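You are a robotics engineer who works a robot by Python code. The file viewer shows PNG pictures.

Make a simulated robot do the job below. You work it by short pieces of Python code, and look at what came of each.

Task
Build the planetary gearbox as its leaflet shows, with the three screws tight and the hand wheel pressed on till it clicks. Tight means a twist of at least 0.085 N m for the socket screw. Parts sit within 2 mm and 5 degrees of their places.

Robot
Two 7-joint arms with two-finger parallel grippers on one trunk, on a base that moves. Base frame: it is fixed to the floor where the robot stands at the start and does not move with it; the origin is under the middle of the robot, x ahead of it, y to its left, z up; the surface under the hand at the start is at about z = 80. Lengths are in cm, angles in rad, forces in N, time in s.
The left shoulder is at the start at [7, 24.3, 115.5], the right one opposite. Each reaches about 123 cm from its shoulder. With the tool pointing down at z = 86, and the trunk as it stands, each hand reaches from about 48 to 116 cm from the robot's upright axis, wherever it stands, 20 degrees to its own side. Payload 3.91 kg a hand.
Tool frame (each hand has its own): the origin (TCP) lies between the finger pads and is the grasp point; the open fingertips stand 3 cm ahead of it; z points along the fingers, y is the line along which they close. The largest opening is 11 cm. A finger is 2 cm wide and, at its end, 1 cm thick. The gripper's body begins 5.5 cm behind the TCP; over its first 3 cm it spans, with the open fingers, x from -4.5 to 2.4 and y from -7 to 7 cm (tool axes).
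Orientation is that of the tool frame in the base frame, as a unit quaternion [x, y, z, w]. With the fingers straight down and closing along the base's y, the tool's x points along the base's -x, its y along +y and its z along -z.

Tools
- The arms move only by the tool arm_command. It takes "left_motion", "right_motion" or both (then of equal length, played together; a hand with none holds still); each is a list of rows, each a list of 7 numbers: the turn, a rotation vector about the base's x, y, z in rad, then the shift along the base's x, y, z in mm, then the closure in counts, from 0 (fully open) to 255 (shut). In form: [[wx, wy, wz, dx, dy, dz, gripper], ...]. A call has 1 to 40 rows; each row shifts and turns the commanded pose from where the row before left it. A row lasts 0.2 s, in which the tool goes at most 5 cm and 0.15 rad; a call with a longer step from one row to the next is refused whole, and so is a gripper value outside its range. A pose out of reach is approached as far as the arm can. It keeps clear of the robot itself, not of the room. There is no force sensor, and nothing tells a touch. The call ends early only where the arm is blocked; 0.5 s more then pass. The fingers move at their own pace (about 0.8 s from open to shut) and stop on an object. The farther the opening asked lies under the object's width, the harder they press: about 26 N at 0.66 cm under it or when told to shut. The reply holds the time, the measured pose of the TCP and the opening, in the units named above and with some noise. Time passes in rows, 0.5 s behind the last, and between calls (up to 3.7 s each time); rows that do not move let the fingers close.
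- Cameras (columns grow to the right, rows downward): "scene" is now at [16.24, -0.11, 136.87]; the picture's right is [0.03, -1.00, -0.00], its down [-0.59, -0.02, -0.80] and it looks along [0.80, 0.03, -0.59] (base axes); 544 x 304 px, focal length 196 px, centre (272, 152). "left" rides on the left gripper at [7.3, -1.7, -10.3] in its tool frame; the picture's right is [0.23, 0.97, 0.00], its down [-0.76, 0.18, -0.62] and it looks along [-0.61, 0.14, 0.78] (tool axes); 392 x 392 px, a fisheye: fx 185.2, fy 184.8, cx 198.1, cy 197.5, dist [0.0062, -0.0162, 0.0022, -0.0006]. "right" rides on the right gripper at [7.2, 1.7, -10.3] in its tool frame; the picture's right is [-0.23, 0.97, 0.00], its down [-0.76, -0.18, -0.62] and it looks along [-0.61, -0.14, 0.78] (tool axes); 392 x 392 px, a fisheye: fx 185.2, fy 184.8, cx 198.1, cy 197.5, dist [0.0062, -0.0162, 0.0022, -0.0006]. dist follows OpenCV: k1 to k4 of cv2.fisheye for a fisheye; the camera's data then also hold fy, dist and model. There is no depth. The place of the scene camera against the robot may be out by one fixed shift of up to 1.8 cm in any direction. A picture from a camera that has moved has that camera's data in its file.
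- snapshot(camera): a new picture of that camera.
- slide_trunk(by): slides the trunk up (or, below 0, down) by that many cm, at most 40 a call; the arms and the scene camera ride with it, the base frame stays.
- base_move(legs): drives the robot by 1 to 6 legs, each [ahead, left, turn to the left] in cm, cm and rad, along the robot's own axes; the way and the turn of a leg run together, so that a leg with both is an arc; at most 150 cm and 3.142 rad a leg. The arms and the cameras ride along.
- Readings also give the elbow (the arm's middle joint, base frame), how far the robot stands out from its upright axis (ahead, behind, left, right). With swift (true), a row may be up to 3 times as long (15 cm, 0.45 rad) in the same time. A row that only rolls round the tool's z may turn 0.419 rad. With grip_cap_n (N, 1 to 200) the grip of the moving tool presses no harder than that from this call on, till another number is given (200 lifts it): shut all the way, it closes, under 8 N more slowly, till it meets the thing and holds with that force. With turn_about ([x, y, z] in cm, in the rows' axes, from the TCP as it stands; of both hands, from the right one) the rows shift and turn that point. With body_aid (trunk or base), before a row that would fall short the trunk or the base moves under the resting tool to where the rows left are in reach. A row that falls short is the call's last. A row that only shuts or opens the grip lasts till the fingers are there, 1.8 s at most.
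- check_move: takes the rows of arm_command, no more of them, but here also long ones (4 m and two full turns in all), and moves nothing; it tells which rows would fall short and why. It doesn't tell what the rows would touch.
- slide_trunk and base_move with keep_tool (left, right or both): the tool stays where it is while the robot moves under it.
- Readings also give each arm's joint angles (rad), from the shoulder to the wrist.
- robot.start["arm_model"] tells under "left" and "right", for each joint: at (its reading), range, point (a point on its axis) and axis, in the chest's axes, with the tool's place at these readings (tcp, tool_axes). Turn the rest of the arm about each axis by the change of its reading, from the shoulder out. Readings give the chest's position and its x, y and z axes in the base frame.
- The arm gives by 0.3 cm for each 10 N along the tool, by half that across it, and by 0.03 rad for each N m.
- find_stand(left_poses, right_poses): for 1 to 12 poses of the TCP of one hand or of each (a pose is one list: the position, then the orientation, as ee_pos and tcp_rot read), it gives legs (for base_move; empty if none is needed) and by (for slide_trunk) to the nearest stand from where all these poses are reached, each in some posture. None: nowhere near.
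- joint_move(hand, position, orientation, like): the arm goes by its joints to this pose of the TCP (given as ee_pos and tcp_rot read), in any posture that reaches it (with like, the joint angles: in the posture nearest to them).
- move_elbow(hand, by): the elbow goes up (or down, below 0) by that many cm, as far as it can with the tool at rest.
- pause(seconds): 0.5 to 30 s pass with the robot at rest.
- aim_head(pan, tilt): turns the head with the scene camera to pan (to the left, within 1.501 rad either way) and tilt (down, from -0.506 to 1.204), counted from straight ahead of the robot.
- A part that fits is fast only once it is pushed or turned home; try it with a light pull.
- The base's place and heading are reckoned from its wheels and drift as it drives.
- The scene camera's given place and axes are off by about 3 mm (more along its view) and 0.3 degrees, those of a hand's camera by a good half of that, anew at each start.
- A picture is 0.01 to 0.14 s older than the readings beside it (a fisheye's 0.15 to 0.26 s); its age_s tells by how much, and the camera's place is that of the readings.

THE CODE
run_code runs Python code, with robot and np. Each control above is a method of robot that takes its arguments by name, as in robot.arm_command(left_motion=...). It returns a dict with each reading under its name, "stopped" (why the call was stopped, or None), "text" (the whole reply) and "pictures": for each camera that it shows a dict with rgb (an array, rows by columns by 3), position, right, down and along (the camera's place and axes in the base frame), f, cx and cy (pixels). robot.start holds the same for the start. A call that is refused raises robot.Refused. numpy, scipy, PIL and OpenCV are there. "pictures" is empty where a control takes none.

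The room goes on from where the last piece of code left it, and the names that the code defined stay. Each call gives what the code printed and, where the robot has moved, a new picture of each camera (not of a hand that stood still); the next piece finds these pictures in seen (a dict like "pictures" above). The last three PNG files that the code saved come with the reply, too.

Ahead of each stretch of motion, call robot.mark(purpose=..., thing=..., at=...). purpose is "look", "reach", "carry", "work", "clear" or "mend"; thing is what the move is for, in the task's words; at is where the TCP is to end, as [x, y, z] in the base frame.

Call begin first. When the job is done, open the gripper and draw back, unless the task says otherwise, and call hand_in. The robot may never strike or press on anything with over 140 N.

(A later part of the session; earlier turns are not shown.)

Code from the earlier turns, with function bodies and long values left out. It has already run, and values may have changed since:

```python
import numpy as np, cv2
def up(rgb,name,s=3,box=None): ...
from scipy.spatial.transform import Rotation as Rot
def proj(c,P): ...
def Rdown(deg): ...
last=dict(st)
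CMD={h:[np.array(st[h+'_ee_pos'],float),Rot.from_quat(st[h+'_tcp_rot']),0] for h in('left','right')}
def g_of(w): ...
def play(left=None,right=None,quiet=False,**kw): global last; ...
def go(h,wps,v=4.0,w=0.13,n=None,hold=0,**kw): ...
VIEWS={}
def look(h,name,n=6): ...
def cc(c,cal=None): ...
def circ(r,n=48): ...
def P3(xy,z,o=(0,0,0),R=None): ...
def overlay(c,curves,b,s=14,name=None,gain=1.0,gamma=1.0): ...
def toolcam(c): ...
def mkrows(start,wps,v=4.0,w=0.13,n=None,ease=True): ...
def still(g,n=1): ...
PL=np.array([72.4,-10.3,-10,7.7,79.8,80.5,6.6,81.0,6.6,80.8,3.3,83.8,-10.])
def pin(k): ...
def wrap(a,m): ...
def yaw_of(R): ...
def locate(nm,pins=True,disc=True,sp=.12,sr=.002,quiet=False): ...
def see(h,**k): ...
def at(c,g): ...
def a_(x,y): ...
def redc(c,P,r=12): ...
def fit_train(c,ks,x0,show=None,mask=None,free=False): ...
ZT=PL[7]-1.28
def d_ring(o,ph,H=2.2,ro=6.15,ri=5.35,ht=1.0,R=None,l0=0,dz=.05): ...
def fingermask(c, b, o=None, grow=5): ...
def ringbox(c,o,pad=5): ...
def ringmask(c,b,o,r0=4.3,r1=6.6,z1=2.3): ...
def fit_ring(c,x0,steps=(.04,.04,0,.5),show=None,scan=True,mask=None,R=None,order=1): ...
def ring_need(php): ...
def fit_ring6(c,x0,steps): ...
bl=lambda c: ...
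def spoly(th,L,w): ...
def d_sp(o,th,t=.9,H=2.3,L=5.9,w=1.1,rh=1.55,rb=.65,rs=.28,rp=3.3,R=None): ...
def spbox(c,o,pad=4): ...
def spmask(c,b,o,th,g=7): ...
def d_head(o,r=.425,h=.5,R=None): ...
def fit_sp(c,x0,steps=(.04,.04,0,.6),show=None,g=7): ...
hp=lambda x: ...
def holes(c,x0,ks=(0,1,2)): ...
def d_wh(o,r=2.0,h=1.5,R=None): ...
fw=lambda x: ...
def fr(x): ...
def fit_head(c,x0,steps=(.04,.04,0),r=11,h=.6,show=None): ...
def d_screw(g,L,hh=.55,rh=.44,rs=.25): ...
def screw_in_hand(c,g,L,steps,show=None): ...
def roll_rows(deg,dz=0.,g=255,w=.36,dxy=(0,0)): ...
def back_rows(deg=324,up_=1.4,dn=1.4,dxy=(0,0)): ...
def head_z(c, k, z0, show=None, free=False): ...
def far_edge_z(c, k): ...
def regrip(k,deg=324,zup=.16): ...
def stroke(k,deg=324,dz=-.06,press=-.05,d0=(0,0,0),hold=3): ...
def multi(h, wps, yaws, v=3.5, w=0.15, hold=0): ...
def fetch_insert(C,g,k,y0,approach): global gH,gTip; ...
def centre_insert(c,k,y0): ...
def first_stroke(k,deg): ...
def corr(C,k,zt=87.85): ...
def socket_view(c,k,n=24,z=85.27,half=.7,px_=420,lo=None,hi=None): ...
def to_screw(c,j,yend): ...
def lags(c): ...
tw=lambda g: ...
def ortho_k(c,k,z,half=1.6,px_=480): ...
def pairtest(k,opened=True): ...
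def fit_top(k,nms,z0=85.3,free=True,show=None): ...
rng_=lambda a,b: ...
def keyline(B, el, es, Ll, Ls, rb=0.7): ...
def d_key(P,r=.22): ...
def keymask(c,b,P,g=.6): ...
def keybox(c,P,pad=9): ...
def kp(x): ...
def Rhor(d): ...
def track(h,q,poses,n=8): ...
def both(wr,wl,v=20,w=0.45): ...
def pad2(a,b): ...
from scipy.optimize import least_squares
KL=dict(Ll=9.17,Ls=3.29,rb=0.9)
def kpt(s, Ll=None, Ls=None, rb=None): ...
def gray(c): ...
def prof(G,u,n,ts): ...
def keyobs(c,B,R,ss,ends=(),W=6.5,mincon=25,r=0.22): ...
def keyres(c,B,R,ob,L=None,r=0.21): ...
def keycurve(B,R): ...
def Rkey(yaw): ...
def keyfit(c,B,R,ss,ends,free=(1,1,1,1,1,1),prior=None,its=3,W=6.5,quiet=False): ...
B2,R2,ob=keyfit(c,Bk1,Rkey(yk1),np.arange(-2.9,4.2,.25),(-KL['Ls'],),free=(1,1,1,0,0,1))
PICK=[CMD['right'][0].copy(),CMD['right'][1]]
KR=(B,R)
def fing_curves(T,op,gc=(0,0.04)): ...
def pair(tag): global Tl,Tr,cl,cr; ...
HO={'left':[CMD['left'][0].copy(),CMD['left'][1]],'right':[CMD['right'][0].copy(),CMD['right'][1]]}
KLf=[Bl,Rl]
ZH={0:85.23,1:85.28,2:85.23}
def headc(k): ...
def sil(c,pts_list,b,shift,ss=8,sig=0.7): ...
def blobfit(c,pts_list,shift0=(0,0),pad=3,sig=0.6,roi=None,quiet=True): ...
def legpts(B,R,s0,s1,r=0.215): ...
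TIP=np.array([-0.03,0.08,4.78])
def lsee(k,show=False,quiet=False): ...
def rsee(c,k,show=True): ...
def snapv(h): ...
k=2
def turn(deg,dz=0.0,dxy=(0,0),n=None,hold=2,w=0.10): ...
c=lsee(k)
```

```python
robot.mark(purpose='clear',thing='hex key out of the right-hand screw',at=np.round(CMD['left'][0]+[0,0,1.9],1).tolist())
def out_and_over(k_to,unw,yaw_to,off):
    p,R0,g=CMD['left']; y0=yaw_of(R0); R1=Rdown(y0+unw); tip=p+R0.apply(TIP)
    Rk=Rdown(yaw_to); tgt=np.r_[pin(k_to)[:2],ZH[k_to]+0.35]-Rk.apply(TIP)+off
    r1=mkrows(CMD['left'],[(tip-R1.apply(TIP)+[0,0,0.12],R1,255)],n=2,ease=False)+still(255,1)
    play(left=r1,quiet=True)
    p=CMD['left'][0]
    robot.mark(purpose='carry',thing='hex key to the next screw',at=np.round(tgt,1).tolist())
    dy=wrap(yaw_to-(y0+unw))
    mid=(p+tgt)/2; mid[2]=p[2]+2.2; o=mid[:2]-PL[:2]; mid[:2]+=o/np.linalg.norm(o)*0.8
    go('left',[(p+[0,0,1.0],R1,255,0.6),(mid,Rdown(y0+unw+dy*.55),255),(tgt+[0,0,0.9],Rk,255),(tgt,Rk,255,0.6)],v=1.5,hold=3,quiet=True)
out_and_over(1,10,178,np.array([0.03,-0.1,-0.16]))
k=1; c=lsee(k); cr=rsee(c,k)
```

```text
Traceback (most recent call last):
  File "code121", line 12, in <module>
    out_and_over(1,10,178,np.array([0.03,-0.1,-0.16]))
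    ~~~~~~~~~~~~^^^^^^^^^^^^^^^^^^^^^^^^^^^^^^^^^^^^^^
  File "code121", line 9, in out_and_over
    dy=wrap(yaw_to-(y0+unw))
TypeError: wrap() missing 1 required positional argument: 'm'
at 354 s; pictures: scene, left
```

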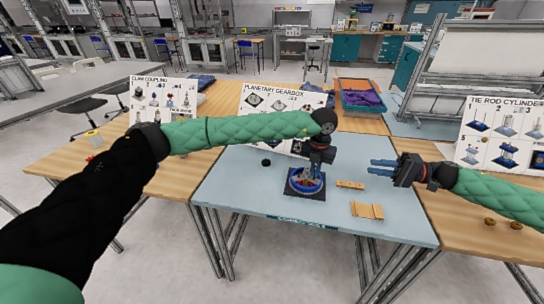

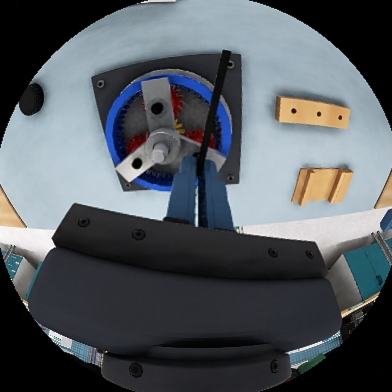

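```python
c=lsee(2)
def over(k_to,yaw_to,off):
    p,R1,g=CMD['left']; y0=yaw_of(R1)
    Rk=Rdown(yaw_to); tgt=np.r_[pin(k_to)[:2],ZH[k_to]+0.35]-Rk.apply(TIP)+off
    robot.mark(purpose='carry',thing='hex key to the next screw',at=np.round(tgt,1).tolist())
    dy=(yaw_to-y0+180)%360-180
    mid=(p+tgt)/2; mid[2]=p[2]+2.3; o=mid[:2]-PL[:2]; mid[:2]+=o/np.linalg.norm(o)*0.8
    go('left',[(p+[0,0,1.1],R1,255,0.6),(mid,Rdown(y0+dy*.55),255),(tgt+[0,0,0.9],Rk,255),(tgt,Rk,255,0.6)],v=1.5,hold=3,quiet=True)
if abs(c['tw'])<3.5:
    over(1,178,np.array([0.03,-0.1,-0.16]))
    k=1; c=lsee(k); cr=rsee(c,k)
```

```text
L196 tip-axis [-0.004 -0.027] above head -0.314 | cmd-act [ 0.04 -0.16 -0.2 ] | yaw 152.1 cmd 154.0 | twist -2.30 corner [-0.05  0.11] n15 | open 0.45 heads [[-0.09, 0.43], [0.21, -0.01]]
L197 tip-axis [0.05  0.096] above head 0.395 | cmd-act [-0.03 -0.2  -0.21] | yaw 178.0 cmd 178.0 | twist -0.70 corner [-0.05  0.1 ] n17 | open 0.44 heads [[-0.07, 0.31], [-0.15, -0.07]]
right heads [[-0.97, 0.32], [-1.28, 0.45], [-0.82, 0.54]]
at 356 s; pictures: scene, left, r.png
```

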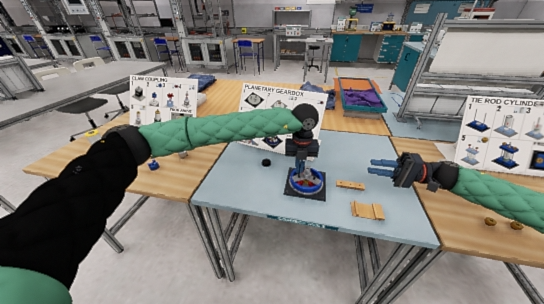

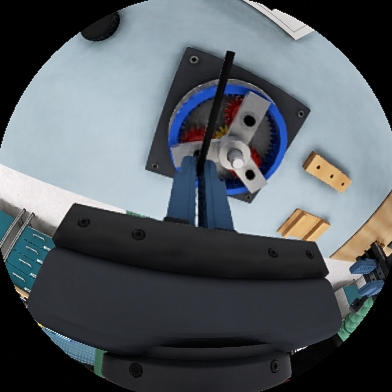

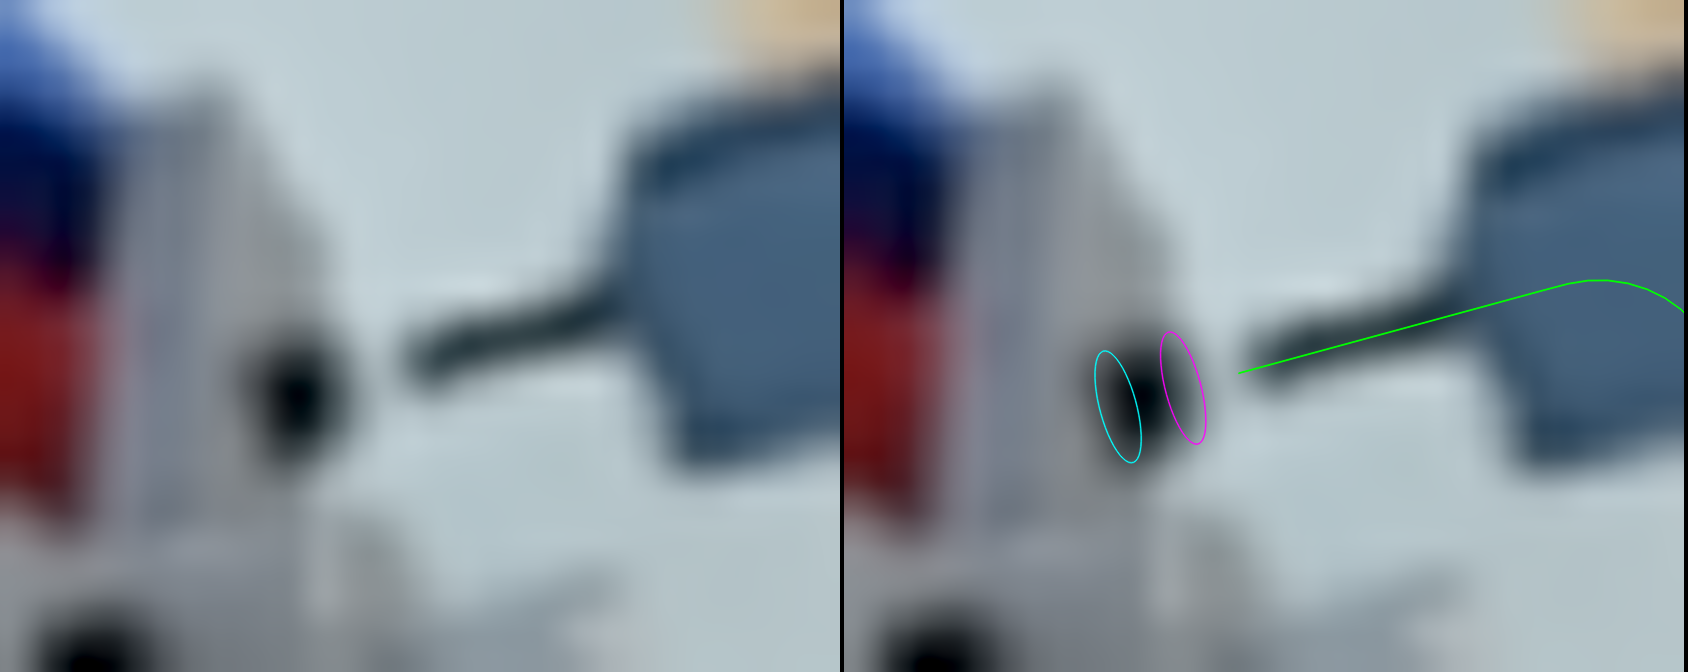

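```python
robot.mark(purpose='work',thing='hex key into the left screw',at=np.round(np.r_[pin(k)[:2],ZH[k]+4.5],1).tolist())
ZH[1]=85.24
def setdown(c,k,gain=0.65,press=0.26):
    t=c['tip']; dxy=gain*(pin(k)[:2]-t[:2]); p=CMD['left'][0]; h=t[2]-ZH[k]
    rows=mkrows(CMD['left'],[(p+np.r_[dxy,-(h-0.2)],CMD['left'][1],255)],n=2,ease=False)
    rows+=[[0,0,0,0,0,-(0.2+press)*10/3,255]]*3+still(255,3)
    play(left=rows,quiet=True)
setdown(c,k); c=lsee(k); cr=rsee(c,k)
```

```text
L198 tip-axis [-0.022  0.054] above head 0.030 | cmd-act [ 0.01 -0.22 -0.5 ] | yaw 178.0 cmd 178.0 | twist -0.75 corner [-0.06  0.11] n15 | open 0.44 heads [[0.0, 0.41], [-0.12, -0.06]]
right heads [[-1.04, 0.33], [-0.9, 0.36], [-0.91, 0.63]]
at 358 s; pictures: scene, left, r.png
```

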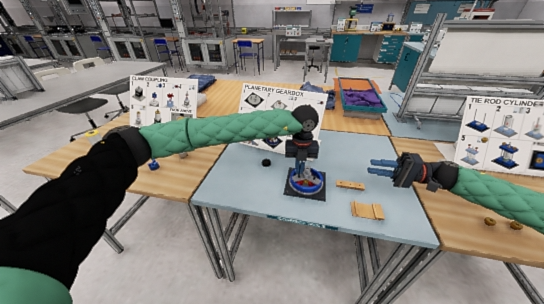

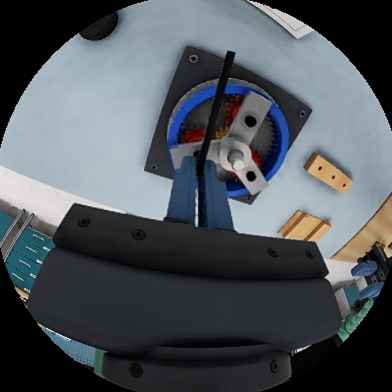

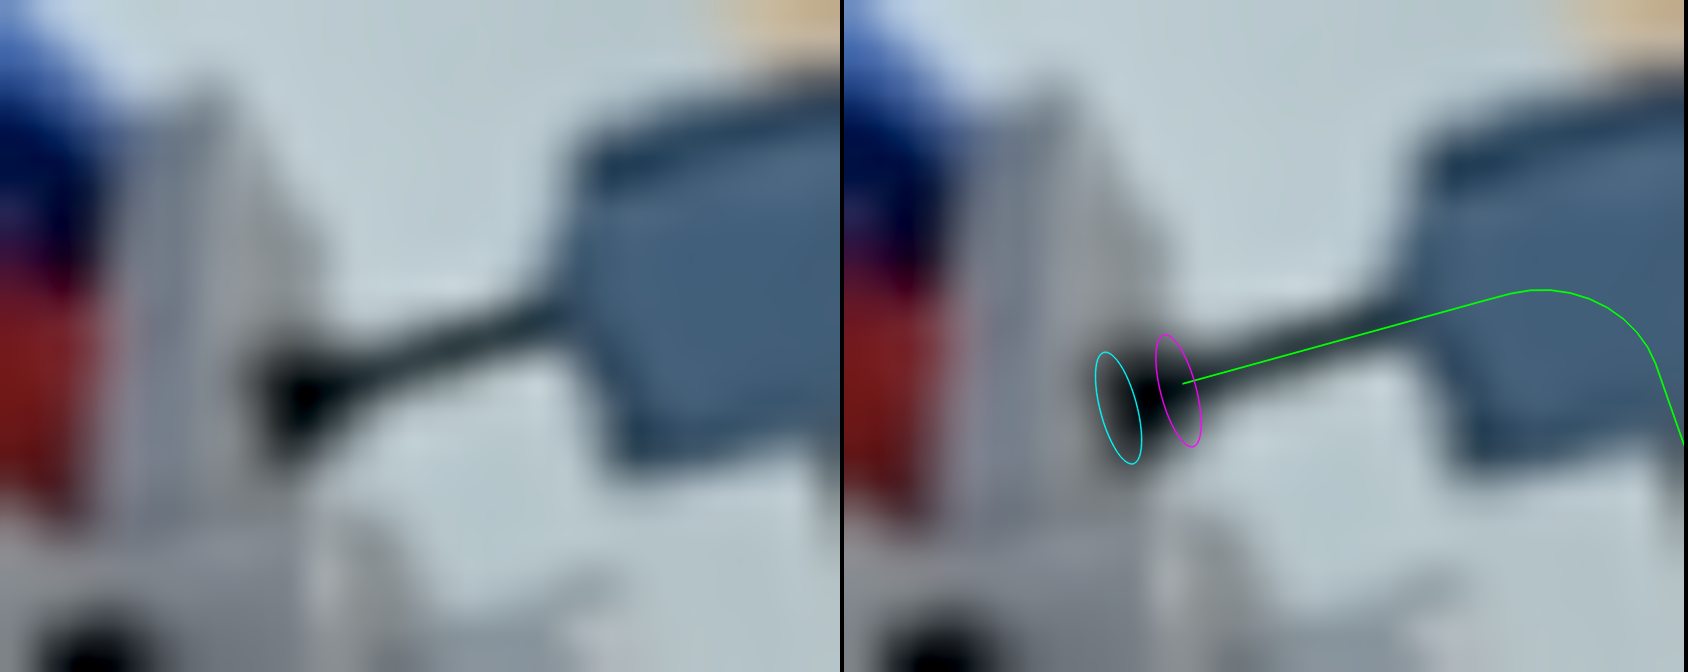

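```python
robot.mark(purpose='work',thing='tighten the left screw with the hex key',at=np.round(CMD['left'][0],1).tolist())
def seek(c,k,nmax=5,step=14):
    for i in range(nmax):
        e=pin(k)[:2]+[0.01,-0.01]-c['tip'][:2]
        turn(-step,dxy=0.7*e if np.linalg.norm(e)>0.025 else (0,0),n=3,hold=2)
        c=lsee(k)
        if c['tip'][2]-ZH[k]<-0.14 or abs(c['tw'])>2.5: break
    return c
c=seek(c,k)
```

```text
L199 tip-axis [ 0.014 -0.025] above head -0.058 | cmd-act [-0.01 -0.19 -0.41] | yaw 164.4 cmd 164.0 | twist -0.55 corner [-0.05  0.11] n16 | open 0.44 heads [[0.31, 0.4], [-0.07, 0.05]]
L200 tip-axis [ 0.021 -0.028] above head -0.195 | cmd-act [-0.05 -0.17 -0.27] | yaw 149.9 cmd 150.0 | twist -0.52 corner [-0.05  0.11] n19 | open 0.44 heads [[0.73, 0.46], [-0.09, 0.02]]
at 360 s; pictures: scene, left
```

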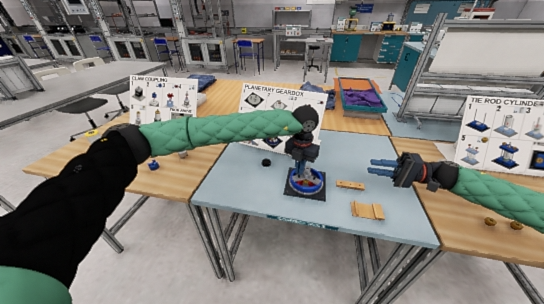

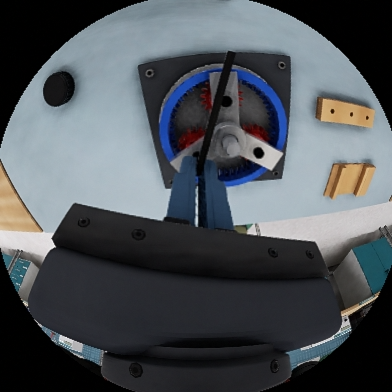

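```python
turn(0,dz=-0.2,n=2,hold=1)
def tighten(k,nmax=6):
    c=lsee(k)
    for i in range(nmax):
        if last['left_opening']>=0.51 and c['tw']<-7: break
        st=12 if c['tw']>-2.5 else 7
        turn(-st,n=2,hold=2); c=lsee(k)
        if c['tip'][2]-ZH[k]>-0.2: print('riding up'); break
    return c
c=tighten(k)
```

```text
L201 tip-axis [ 0.016 -0.031] above head -0.333 | cmd-act [-0.04 -0.17 -0.33] | yaw 149.9 cmd 150.0 | twist -0.48 corner [-0.04  0.1 ] n21 | open 0.44 heads [[0.69, 0.44], [-0.03, -0.0]]
L202 tip-axis [ 0.007 -0.027] above head -0.334 | cmd-act [-0.01 -0.17 -0.33] | yaw 138.5 cmd 138.0 | twist -0.42 corner [-0.03  0.1 ] n21 | open 0.44 heads [[-0.72, 0.14], [-0.05, 0.18]]
L203 tip-axis [ 0.031 -0.042] above head -0.327 | cmd-act [-0.04 -0.17 -0.34] | yaw 127.0 cmd 126.0 | twist -5.04 corner [-5.11  0.09] n0 | open 0.47 heads [[0.02, 0.09], [0.15, 0.05]]
L204 tip-axis [ 0.043 -0.031] above head -0.344 | cmd-act [-0.04 -0.19 -0.32] | yaw 119.8 cmd 119.0 | twist -9.27 corner [ 6.05 -0.56] n0 | open 0.54 heads [[-0.12, 0.03], [0.18, 0.09]]
at 364 s; pictures: scene, left
```

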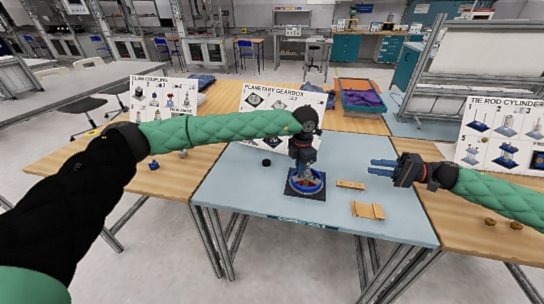

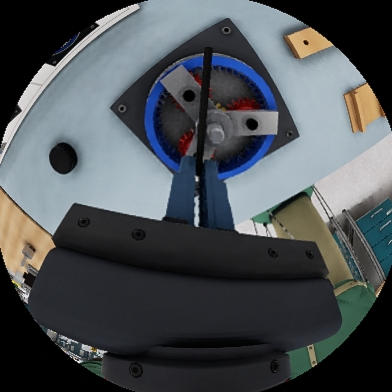

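```python
def keytw(c):
    ct=toolcam(VIEWS[c['name']]); best=None
    for t0 in (0,-3,-6,-9,3):
        R0=Rot.from_euler('z',t0,degrees=True)*KLf[1]
        try: Bl,Rl,ob=keyfit(ct,KLf[0],R0,np.arange(1.6,8.9,.3),(KL['Ll'],),free=(1,0,1,0,1,0),prior=(.1,1,.1,1,.2,1),quiet=True,W=7)
        except Exception: continue
        if best is None or len(ob)>len(best[2]): best=(Bl,Rl,ob)
    return best
def lsee(k,quiet=False):
    c=see('left',pins=False,quiet=True); t=at(c,TIP); T=c['tp']
    Bl,Rl,ob=keytw(c); tw=np.degrees(np.arctan2(*Rl.apply([1,0,0])[[1,0]]))
    if not quiet: print('%s tip-axis %s above head %.3f | cmd-act %s | yaw %.1f cmd %.1f | twist %.2f keyyaw %.1f corner %s n%d | open %.2f'%(c['name'],np.round(t[:2]-pin(k)[:2],3),t[2]-ZH[k],np.round(CMD['left'][0]-T[0],2),yaw_of(T[1])%360,yaw_of(CMD['left'][1])%360,tw,(yaw_of(T[1])-tw)%360,np.round(Bl[:2],2),len(ob),last['left_opening']))
    c['tw']=tw; c['tip']=t
    return c
c=lsee(1)
robot.mark(purpose='clear',thing='hex key out of the left screw',at=np.round(CMD['left'][0]+[0,0,1.9],1).tolist())
turn(11,dz=0.12,n=2,hold=1); c=lsee(1)
if abs(c['tw'])<3.5:
    over(0,178,np.array([-0.02,-0.17,-0.2]))
    k=0; c=lsee(k); cr=rsee(c,k)
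```

```text
L205 tip-axis [ 0.043 -0.031] above head -0.344 | cmd-act [-0.04 -0.19 -0.32] | yaw 119.8 cmd 119.0 | twist -9.41 keyyaw 129.2 corner [-0.03  0.15] n22 | open 0.54
L206 tip-axis [ 0.032 -0.043] above head -0.330 | cmd-act [-0.05 -0.14 -0.22] | yaw 127.3 cmd 130.0 | twist -2.26 keyyaw 129.6 corner [-0.06  0.12] n23 | open 0.44
L207 tip-axis [ 0.019 -0.039] above head 0.308 | cmd-act [-0.05 -0.12 -0.16] | yaw 178.0 cmd 178.0 | twist -1.19 keyyaw 179.2 corner [-0.07  0.11] n24 | open 0.43
right heads [[-1.1, 0.48], [-1.17, 0.4], [-0.91, 0.69]]
at 367 s; pictures: scene, left, r.png
```

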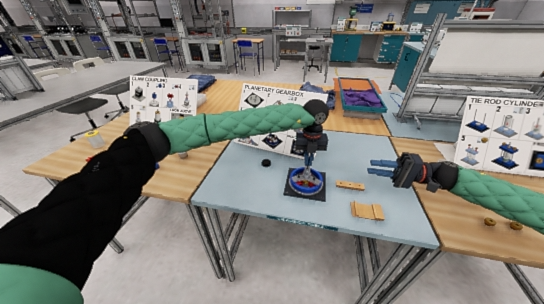

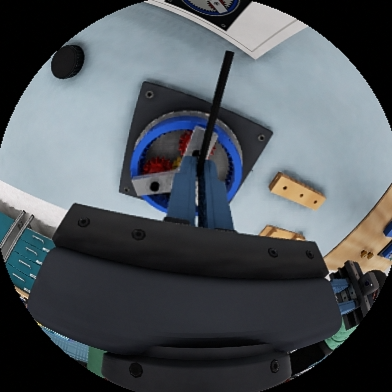

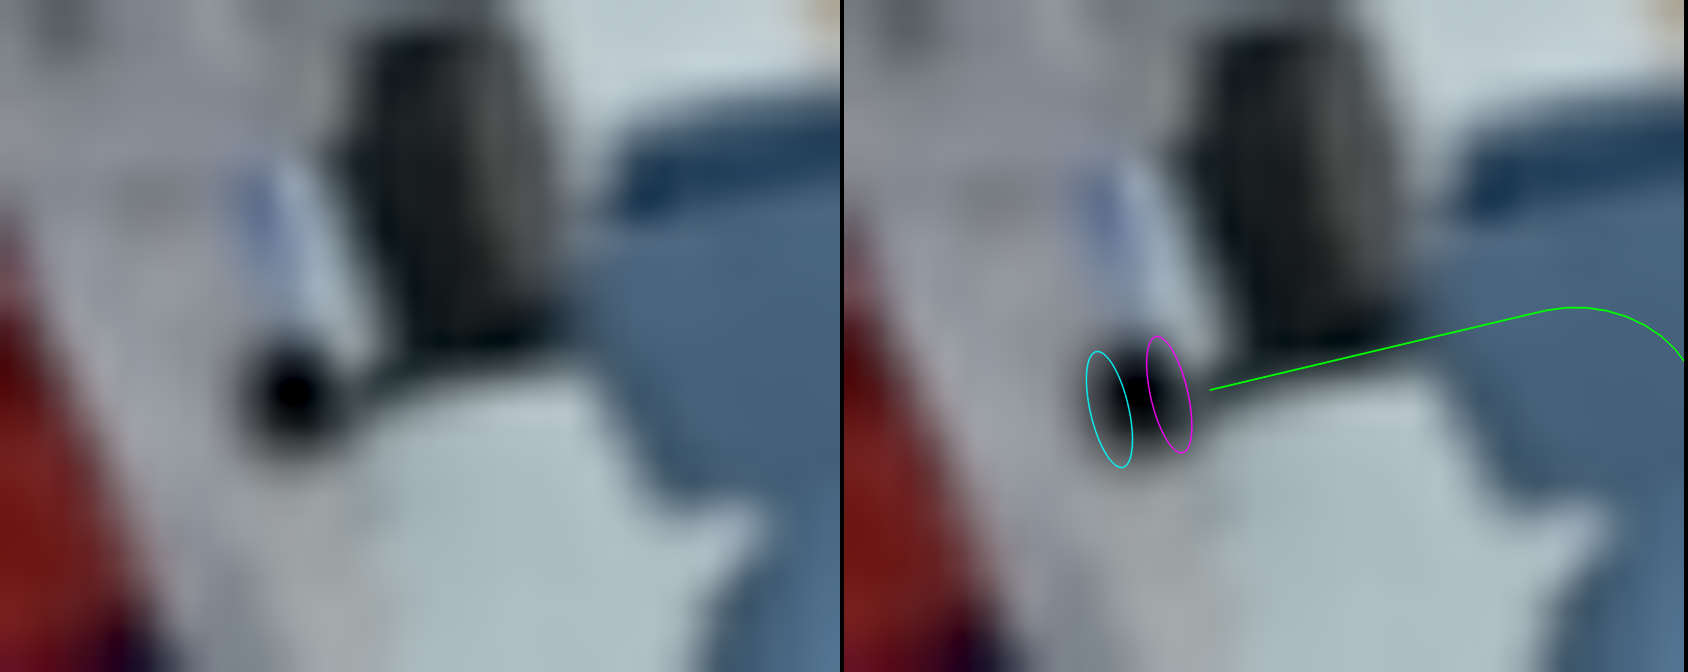

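```python
robot.mark(purpose='work',thing='tighten the far screw with the hex key',at=np.round(np.r_[pin(k)[:2],ZH[k]+4.5],1).tolist())
setdown(c,k,gain=0.5); c=lsee(k)
if c['tip'][2]-ZH[k]>-0.14: c=seek(c,k)
```

```text
L208 tip-axis [-0.007 -0.009] above head -0.016 | cmd-act [-0.02 -0.15 -0.4 ] | yaw 177.9 cmd 178.0 | twist -1.06 keyyaw 179.0 corner [-0.07  0.12] n23 | open 0.43
L209 tip-axis [ 0.016 -0.008] above head -0.043 | cmd-act [-0.03 -0.15 -0.38] | yaw 164.2 cmd 164.0 | twist -0.68 keyyaw 164.9 corner [-0.04  0.1 ] n22 | open 0.43
L210 tip-axis [-0.006 -0.019] above head -0.069 | cmd-act [-0.03 -0.13 -0.35] | yaw 150.1 cmd 150.0 | twist -0.66 keyyaw 150.7 corner [-0.07  0.11] n24 | open 0.43
L211 tip-axis [-0.008 -0.017] above head -0.254 | cmd-act [-0.03 -0.14 -0.16] | yaw 136.0 cmd 136.0 | twist -0.51 keyyaw 136.5 corner [-0.07  0.1 ] n22 | open 0.43
at 372 s; pictures: scene, left
```

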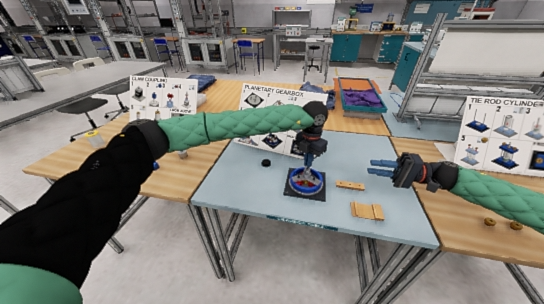

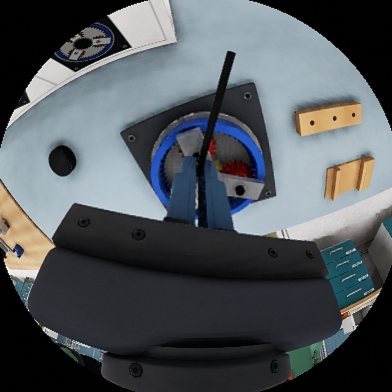

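```python
turn(-5,dz=-0.22,n=2,hold=2)
c=tighten(k)
```

```text
L212 tip-axis [-0.017 -0.042] above head -0.254 | cmd-act [-0.05 -0.13 -0.38] | yaw 131.5 cmd 131.0 | twist -3.99 keyyaw 135.5 corner [-0.07  0.13] n23 | open 0.45
L213 tip-axis [-0.024 -0.044] above head -0.257 | cmd-act [-0.03 -0.11 -0.38] | yaw 124.7 cmd 124.0 | twist -5.72 keyyaw 130.4 corner [-0.07  0.13] n23 | open 0.49
L214 tip-axis [0.014 0.001] above head -0.262 | cmd-act [-0.05 -0.14 -0.38] | yaw 117.7 cmd 117.0 | twist -11.39 keyyaw 129.1 corner [-0.05  0.17] n20 | open 0.58
at 375 s; pictures: scene, left
```

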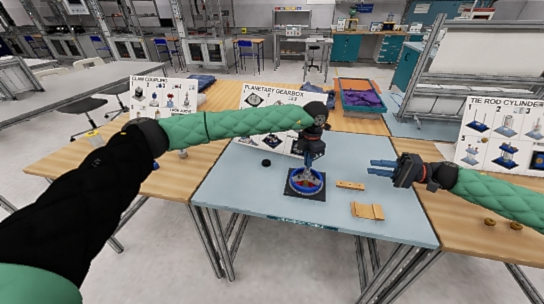

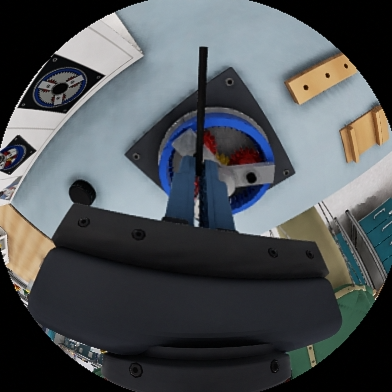

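```python
robot.mark(purpose='clear',thing='hex key out of the far screw',at=np.round(CMD['left'][0]+[0,0,2.5],1).tolist())
turn(13,dz=0.15,n=2,hold=1); c=lsee(0)
if abs(c['tw'])<3.5:
    p,R1,g=CMD['left']; pH,RH=HO['left']; u=np.r_[np.cos(np.radians(80)),np.sin(np.radians(80)),0]
    robot.mark(purpose='carry',thing='hex key (hand-over to the right hand)',at=np.round(pH,1).tolist())
    go('left',[(p+[0,0,1.2],R1,255,0.6),(p+[-0.8,-0.8,3.5],Rdown(137),255),(np.array([66.5,-19,96.0]),Rdown(167),255),(pH+3*u,RH,255),(pH,RH,255,1.0)],v=3,hold=3)
    B,R=pair('10')
```

```text
L215 tip-axis [-0.066  0.049] above head -0.239 | cmd-act [ 0.03 -0.2  -0.25] | yaw 130.0 cmd 130.0 | twist -1.22 keyyaw 131.2 corner [0.01 0.12] n23 | open 0.45
left pos [ 61.29 -28.81  96.94] err [-0.075  0.09   0.319] roterr [ 0.004  0.002 -0.002] open 0.45 q [ 1.485  0.016 -1.463  1.682 -1.649  1.686  1.489]
t 380.0 stopped None
kin: corner in left tool [-0.016 -0.005  1.671] long [ 1.    -0.003 -0.002] short [0.002 0.009 1.   ]
at 380 s; pictures: scene, left, r.png, l.png
```

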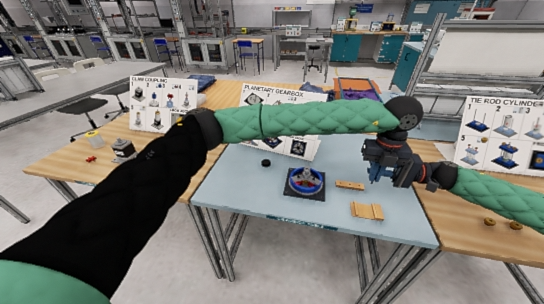

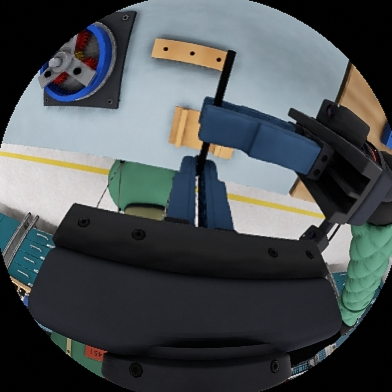

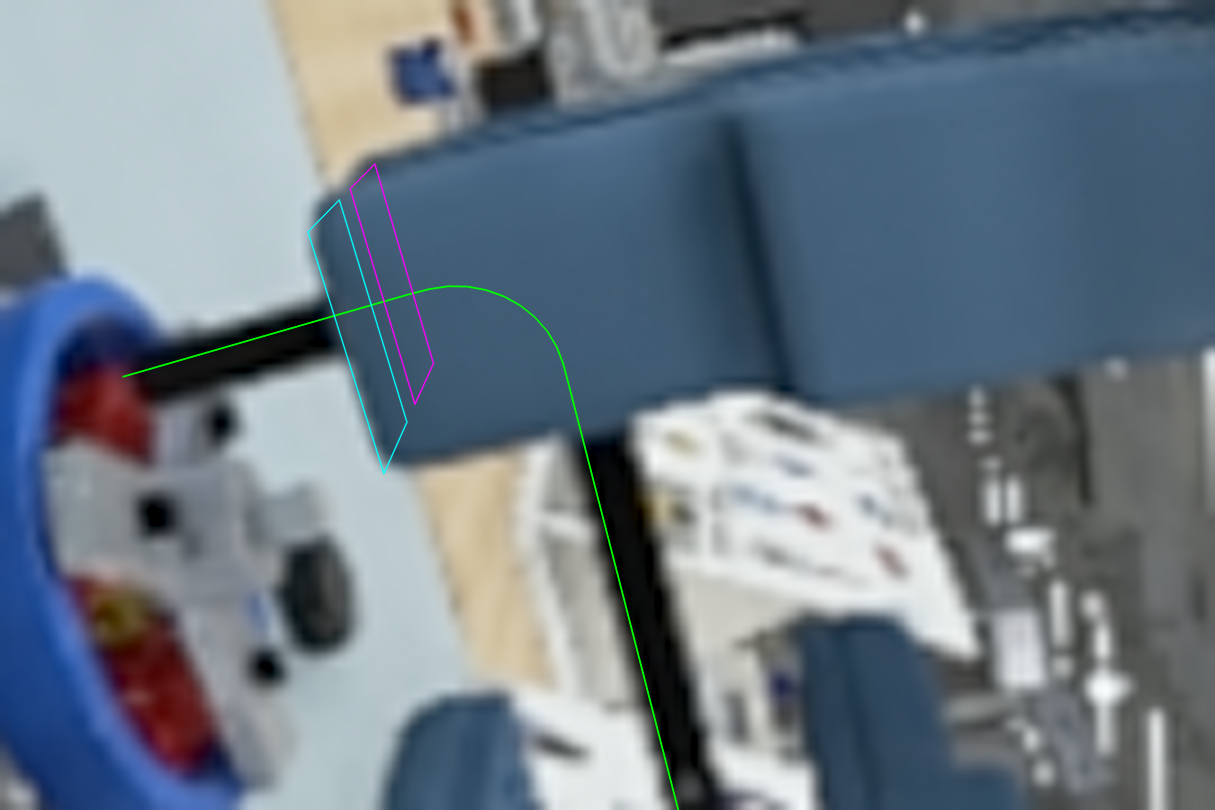

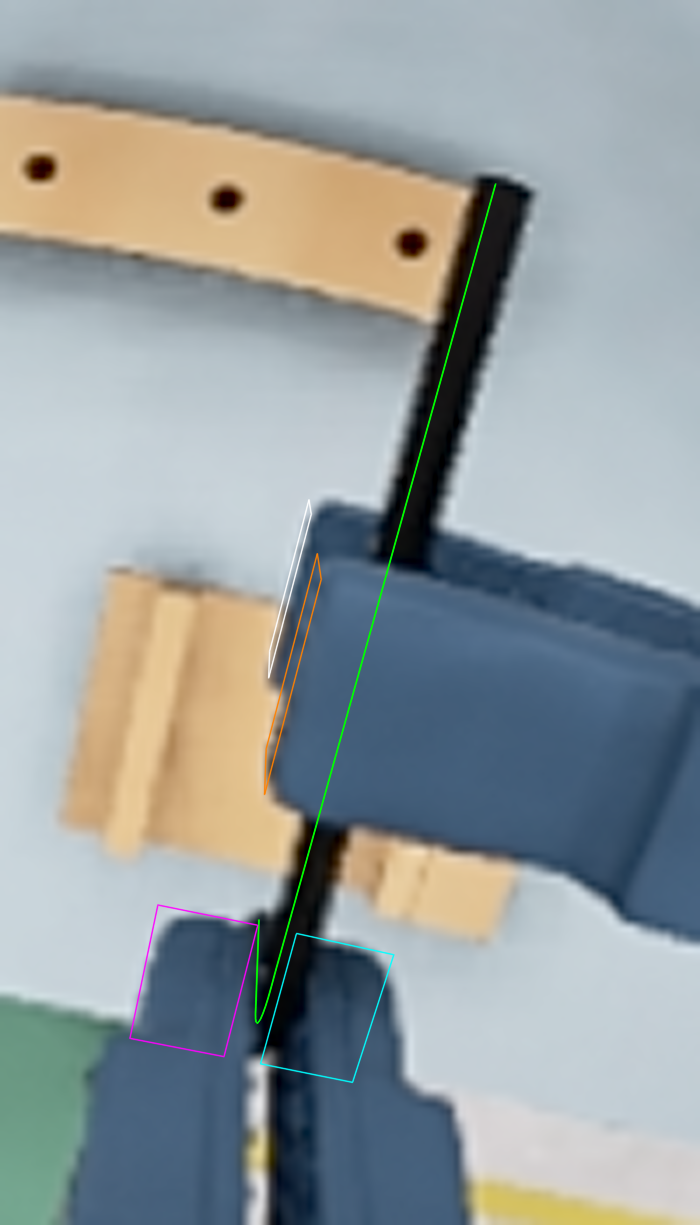

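```python
robot.mark(purpose='reach',thing='hex key (right hand takes it back)',at=np.round(CMD['right'][0],1).tolist())
play(left=[[0,0,0,0,0,-1.1,255]]+still(255,3),right=still(200,1)+still(255,3),grip_cap_n=200)
play(right=still(255,1),quiet=True)
print(last['right_opening'],last['left_opening'])
if 0.4<last['right_opening']<0.55:
    robot.mark(purpose='clear',thing='hex key (left hand lets go)',at=np.round(CMD['left'][0],1).tolist())
    play(left=still(205,1))
    B,R=pair('11')
```

```text
left pos [ 61.39 -28.76  96.8 ] err [0.025 0.14  0.289] roterr [ 0.004  0.002 -0.002] open 0.45 q [ 1.485  0.016 -1.464  1.682 -1.651  1.684  1.489]
right pos [ 65.73 -31.8   95.29] err [ 0.08   0.111 -0.095] roterr [-0.002 -0.004  0.003] open 0.48 q [ 0.663  1.307 -0.915  1.981 -0.164  0.787  2.953]
t 381.1 stopped None
0.48 0.45
left pos [ 61.42 -28.91  96.76] err [ 0.055 -0.01   0.249] roterr [-0.004  0.002 -0.004] open 2.14 q [ 1.482  0.019 -1.463  1.686 -1.655  1.679  1.489]
t 382.2 stopped None
kin: corner in left tool [-0.042  0.088  1.489] long [ 1.    -0.002  0.003] short [-0.003  0.001  1.   ]
at 382 s; pictures: scene, right, left, r.png, l.png
```

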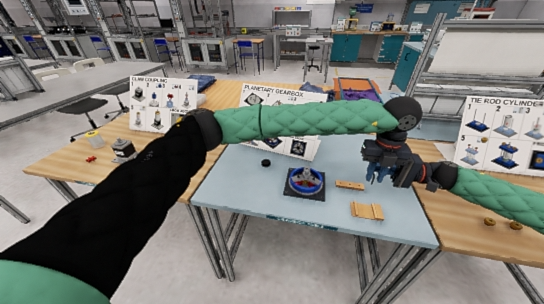

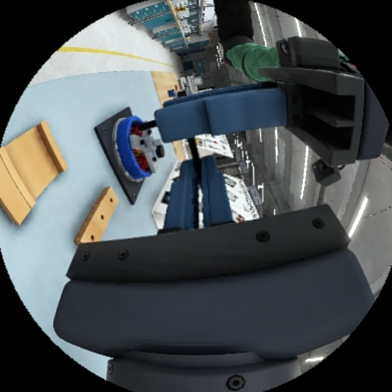

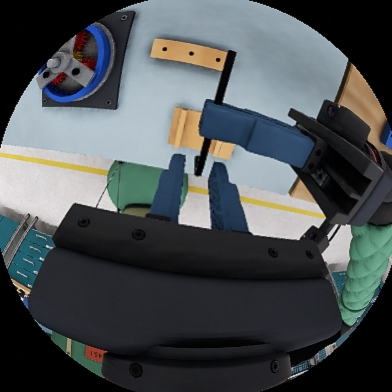

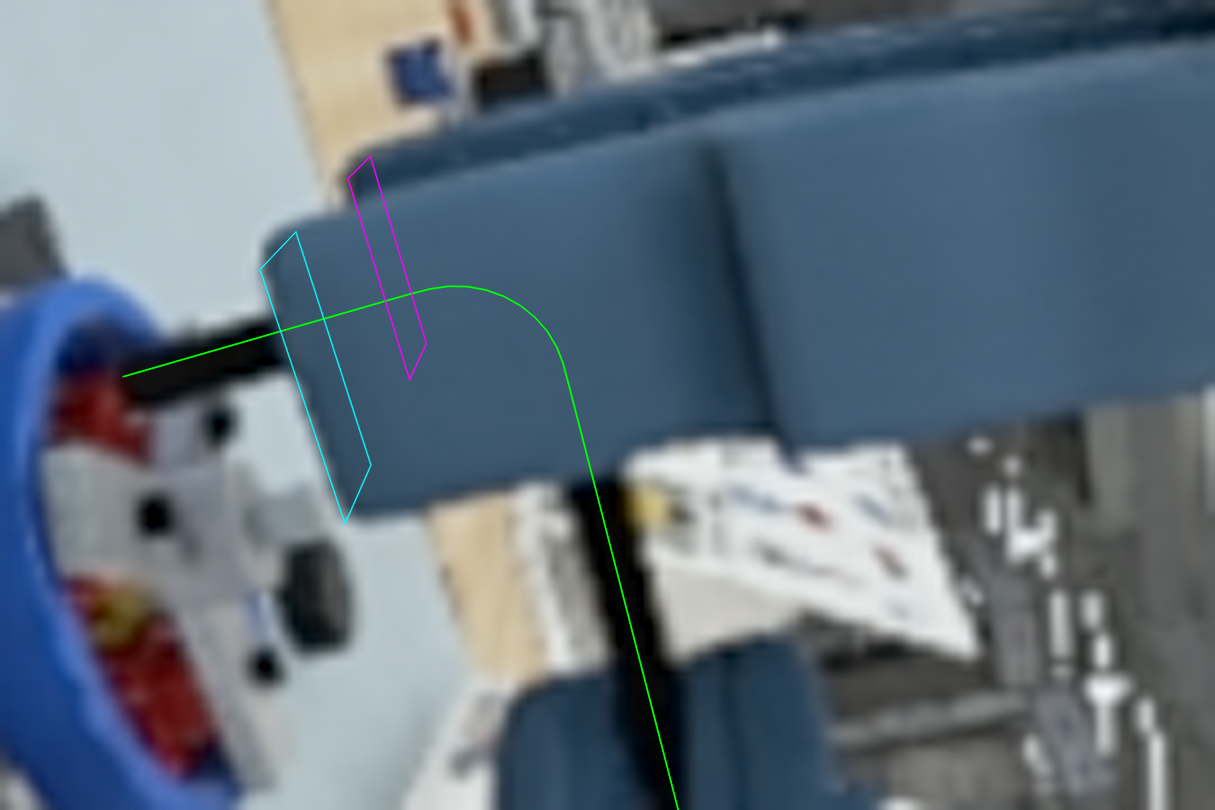

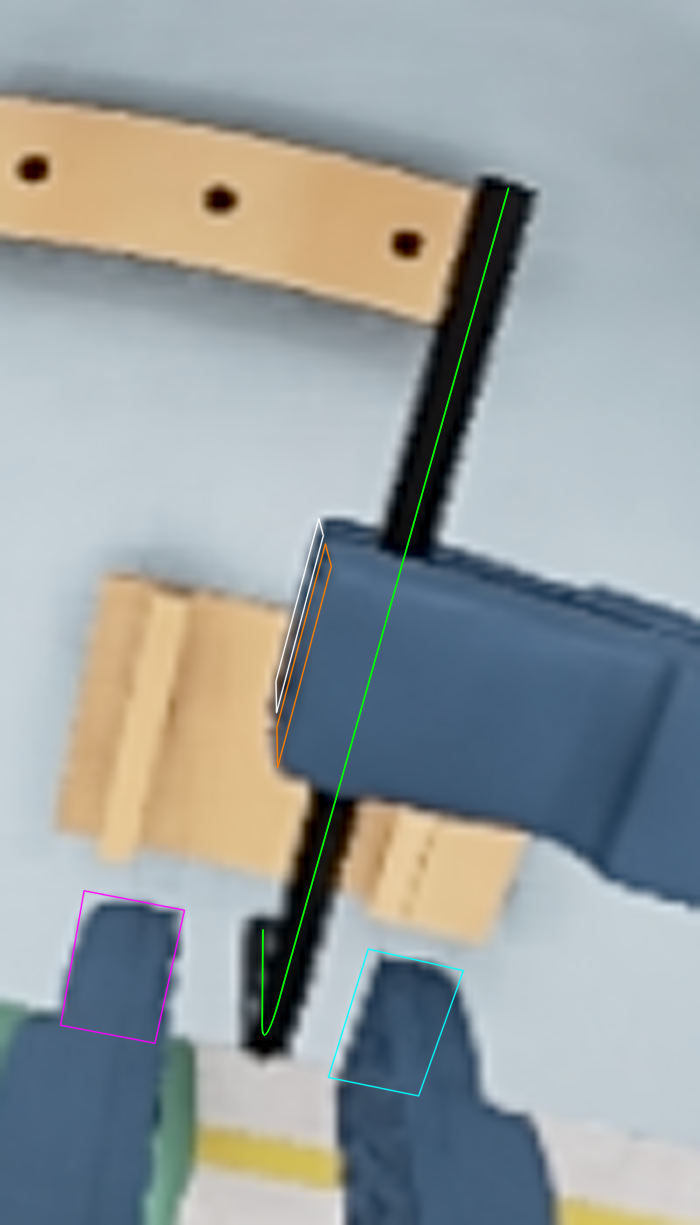

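```python
WH=np.array([84.47,6.05]); YW=172
p,R1,g=CMD['left']; GW=g_of(6.4)
rl=mkrows(CMD['left'],[(p+[0,0.3,3.0],R1,205,1.3),(p+[2.5,5,4.0],R1,190),(np.array([75,-6,96.5]),Rdown(YW),GW),(np.r_[WH-[0.8,1.0],89.5],Rdown(YW),GW),(np.r_[WH,86.8],Rdown(YW),GW,1.5)],v=3.2)
rr=still(255,7)+mkrows(CMD['right'],[(PICK[0]+[0,0,5],PICK[1],255),(PICK[0]+[0,0,1.2],PICK[1],255,1.5)],v=3,w=.14)
a,b=pad2(rr,rl); a,b=pad2(a+still(255,3),b); print(len(rr),len(rl),len(a))
pr=CMD['right'][0]+np.cumsum(np.array(a)[:,3:6],0)/10; pl_=CMD['left'][0]+np.cumsum(np.array(b)[:,3:6],0)/10
print(np.round(np.linalg.norm(pr-pl_,axis=1),0))
t=robot.check_move(left_motion=b,right_motion=a)['text']; print(t)
if 'every row' in t:
    robot.mark(purpose='carry',thing='hex key back to its rest (left hand goes for the hand wheel)',at=np.round(PICK[0],1).tolist())
    play(left=b,right=a)
    look('right','RK12'); look('left','LW1')
    c=toolcam(VIEWS['RK12']); Bq,Rq,ob=keyfit(c,KR[0],KR[1],np.arange(-2.9,3.4,.25),(-KL['Ls'],),free=(1,1,1,1,1,1),prior=(.1,.1,.1,.03,.01,.01))
    print(Bq,Rq.apply([1,0,0]),Rq.apply([0,1,0]))
    cr=cc(VIEWS['RK12']); overlay(cr,[keycurve(B2,R2),keycurve(cr['tp'][0]+cr['tp'][1].apply(Bq),cr['tp'][1]*Rq)],(110,85,250,235),s=6,name='r.png')
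    cl=cc(VIEWS['LW1']); overlay(cl,[P3(circ(2.15),81.6,np.r_[WH,0]),P3(circ(2.15),80.15,np.r_[WH,0])],(140,90,270,200),s=8,name='l.png',gamma=0.55)
```

```text
26 19 29
[ 6.  6.  7.  8. 10. 12. 15. 18. 20. 23. 26. 29. 32. 35. 37. 40. 42. 43. 43. 43. 43. 44. 44. 44. 44. 44. 44. 44. 44.]
every row is in reach
left pos [84.4   6.13 87.07] err [-0.07  0.08  0.27] roterr [ 0.004  0.006 -0.003] open 6.34 q [ 1.395  0.513 -1.477  1.566 -1.728  1.578  0.901]
right pos [ 58.48 -28.97  85.17] err [-0.156  0.027  0.037] roterr [-0.002 -0.004  0.01 ] open 0.48 q [ 1.096  1.121 -1.264  2.248 -1.819  1.595  2.847]
t 388.1 stopped None
keyfit n 27 rms 0.04 dx [ 0.093  0.006 -0.01 ] deg [-0.12 -0.03 -0.21]
[4.499 0.108 2.136] [-1.    -0.008  0.006] [ 0.008 -1.    -0.005]
at 388 s; pictures: scene, right, left, r.png, l.png
```

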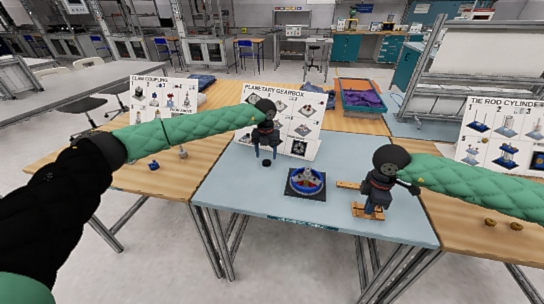

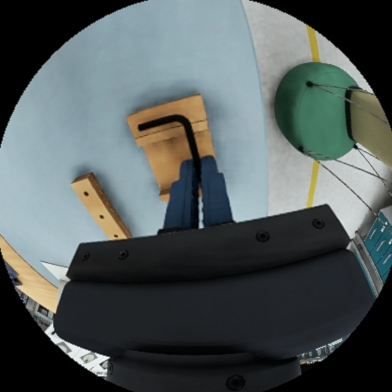

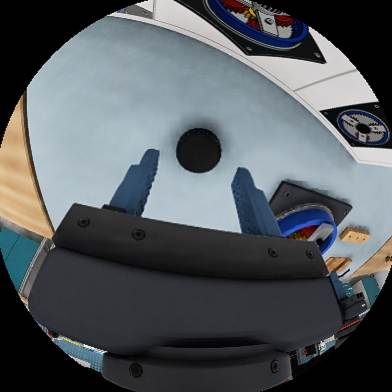

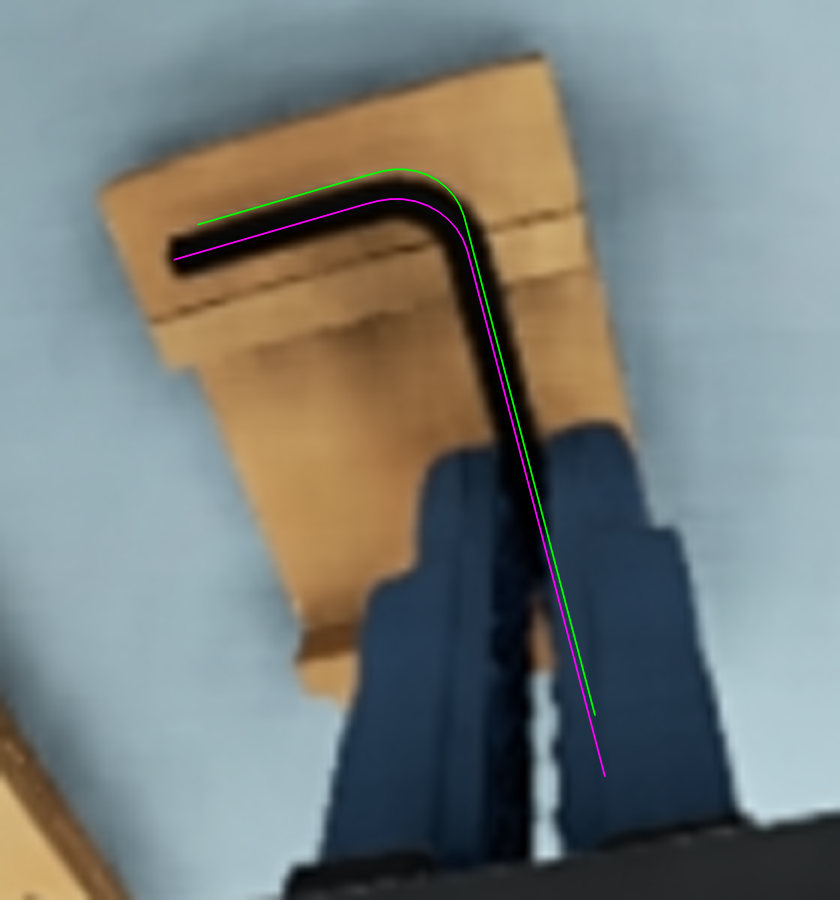

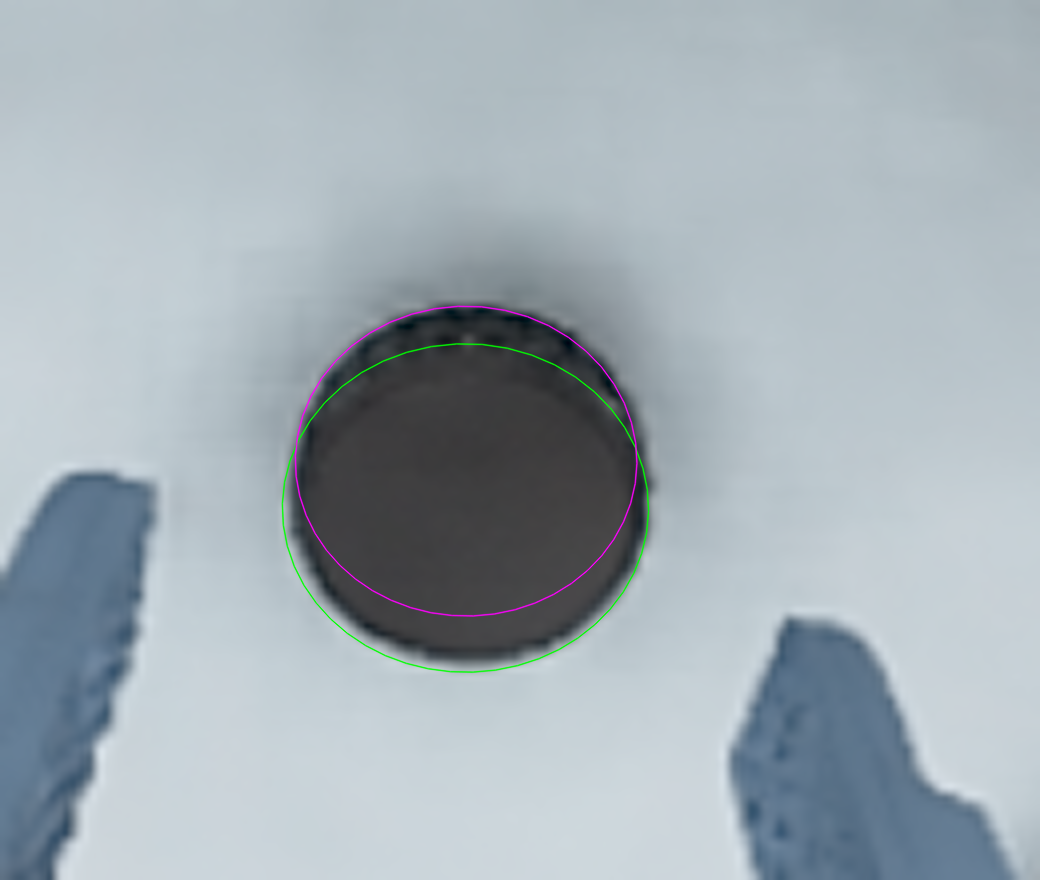

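```python
def edgepts(c,cen,r0,r1,n=72,mask=None):
    G=gray(c); out=[]
    for a in np.linspace(0,2*np.pi,n,endpoint=False):
        e=np.array([np.cos(a),np.sin(a)]); ts=np.arange(r0,r1,0.1); p=prof(G,cen,e,ts)
        from scipy.ndimage import gaussian_filter1d
        gp=gaussian_filter1d(p,5,order=1); i=np.argmax(gp)
        if 3<i<len(ts)-4: out.append((cen+e*ts[i],e,gp[i]))
    return out
def wheelpts(o,r,h,ch,R=None):
    a=np.linspace(0,2*np.pi,90); cs=np.c_[np.cos(a),np.sin(a)]
    P=np.vstack([np.c_[cs*rr,np.full(90,z)] for rr,z in ((r-ch*0.5,0),(r,ch*0.5),(r,h-ch),(r-ch,h))])
    return (P if R is None else R.apply(P))+o
def silres(c,P,E):
    uv=proj(c,P); hull=cv2.convexHull(uv.astype(np.float32))
    return np.array([cv2.pointPolygonTest(hull,(float(e[0][0]),float(e[0][1])),True) for e in E])
cl=cc(VIEWS['LW1']); cen=proj(cl,np.r_[WH,80.9]); E=edgepts(cl,cen,17,28)
for ch in (0,0.15,0.3):
    s_=least_squares(lambda x: silres(cl,wheelpts(np.r_[x[:2],ZT],x[2],x[3],ch),E),np.r_[WH,2.1,1.4],diff_step=None,x_scale=1,jac=lambda x: np.stack([(silres(cl,wheelpts(np.r_[(x+e*.01)[:2],ZT],(x+e*.01)[2],(x+e*.01)[3],ch),E)-silres(cl,wheelpts(np.r_[(x-e*.01)[:2],ZT],(x-e*.01)[2],(x-e*.01)[3],ch),E))/.02 for e in np.eye(4)],1))
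    print(ch,np.round(s_.x,3),np.sqrt(np.mean(s_.fun**2)),'in tool',cl['tp'][1].inv().apply(np.r_[s_.x[:2],ZT]-cl['tp'][0]))
im=np.asarray(cl['rgb'],float); up(np.clip((im/70.)**0.9*255,0,255),'w.png',16,box=(168,120,232,180))
up(cl['rgb'],'l.png',4,box=(110,0,392,180))
# side views of the wheel
cr9=cc(VIEWS['RK11']); u=proj(cr9,np.r_[WH,81]).astype(int); up(np.clip(np.asarray(cr9['rgb'],float)*1.6,0,255),'r.png',24,box=(u[0]-14,u[1]-14,u[0]+14,u[1]+14))
```

```text
0 [84.492  5.996  2.163  1.281] 0.19613378138627136 in tool [0.018 0.193 6.93 ]
0.15 [84.524  5.999  2.154  1.501] 0.19613428091267665 in tool [0.049 0.186 6.93 ]
0.3 [84.556  6.001  2.145  1.72 ] 0.196134405765546 in tool [0.08  0.179 6.93 ]
at 388 s; pictures: w.png, l.png, r.png
```

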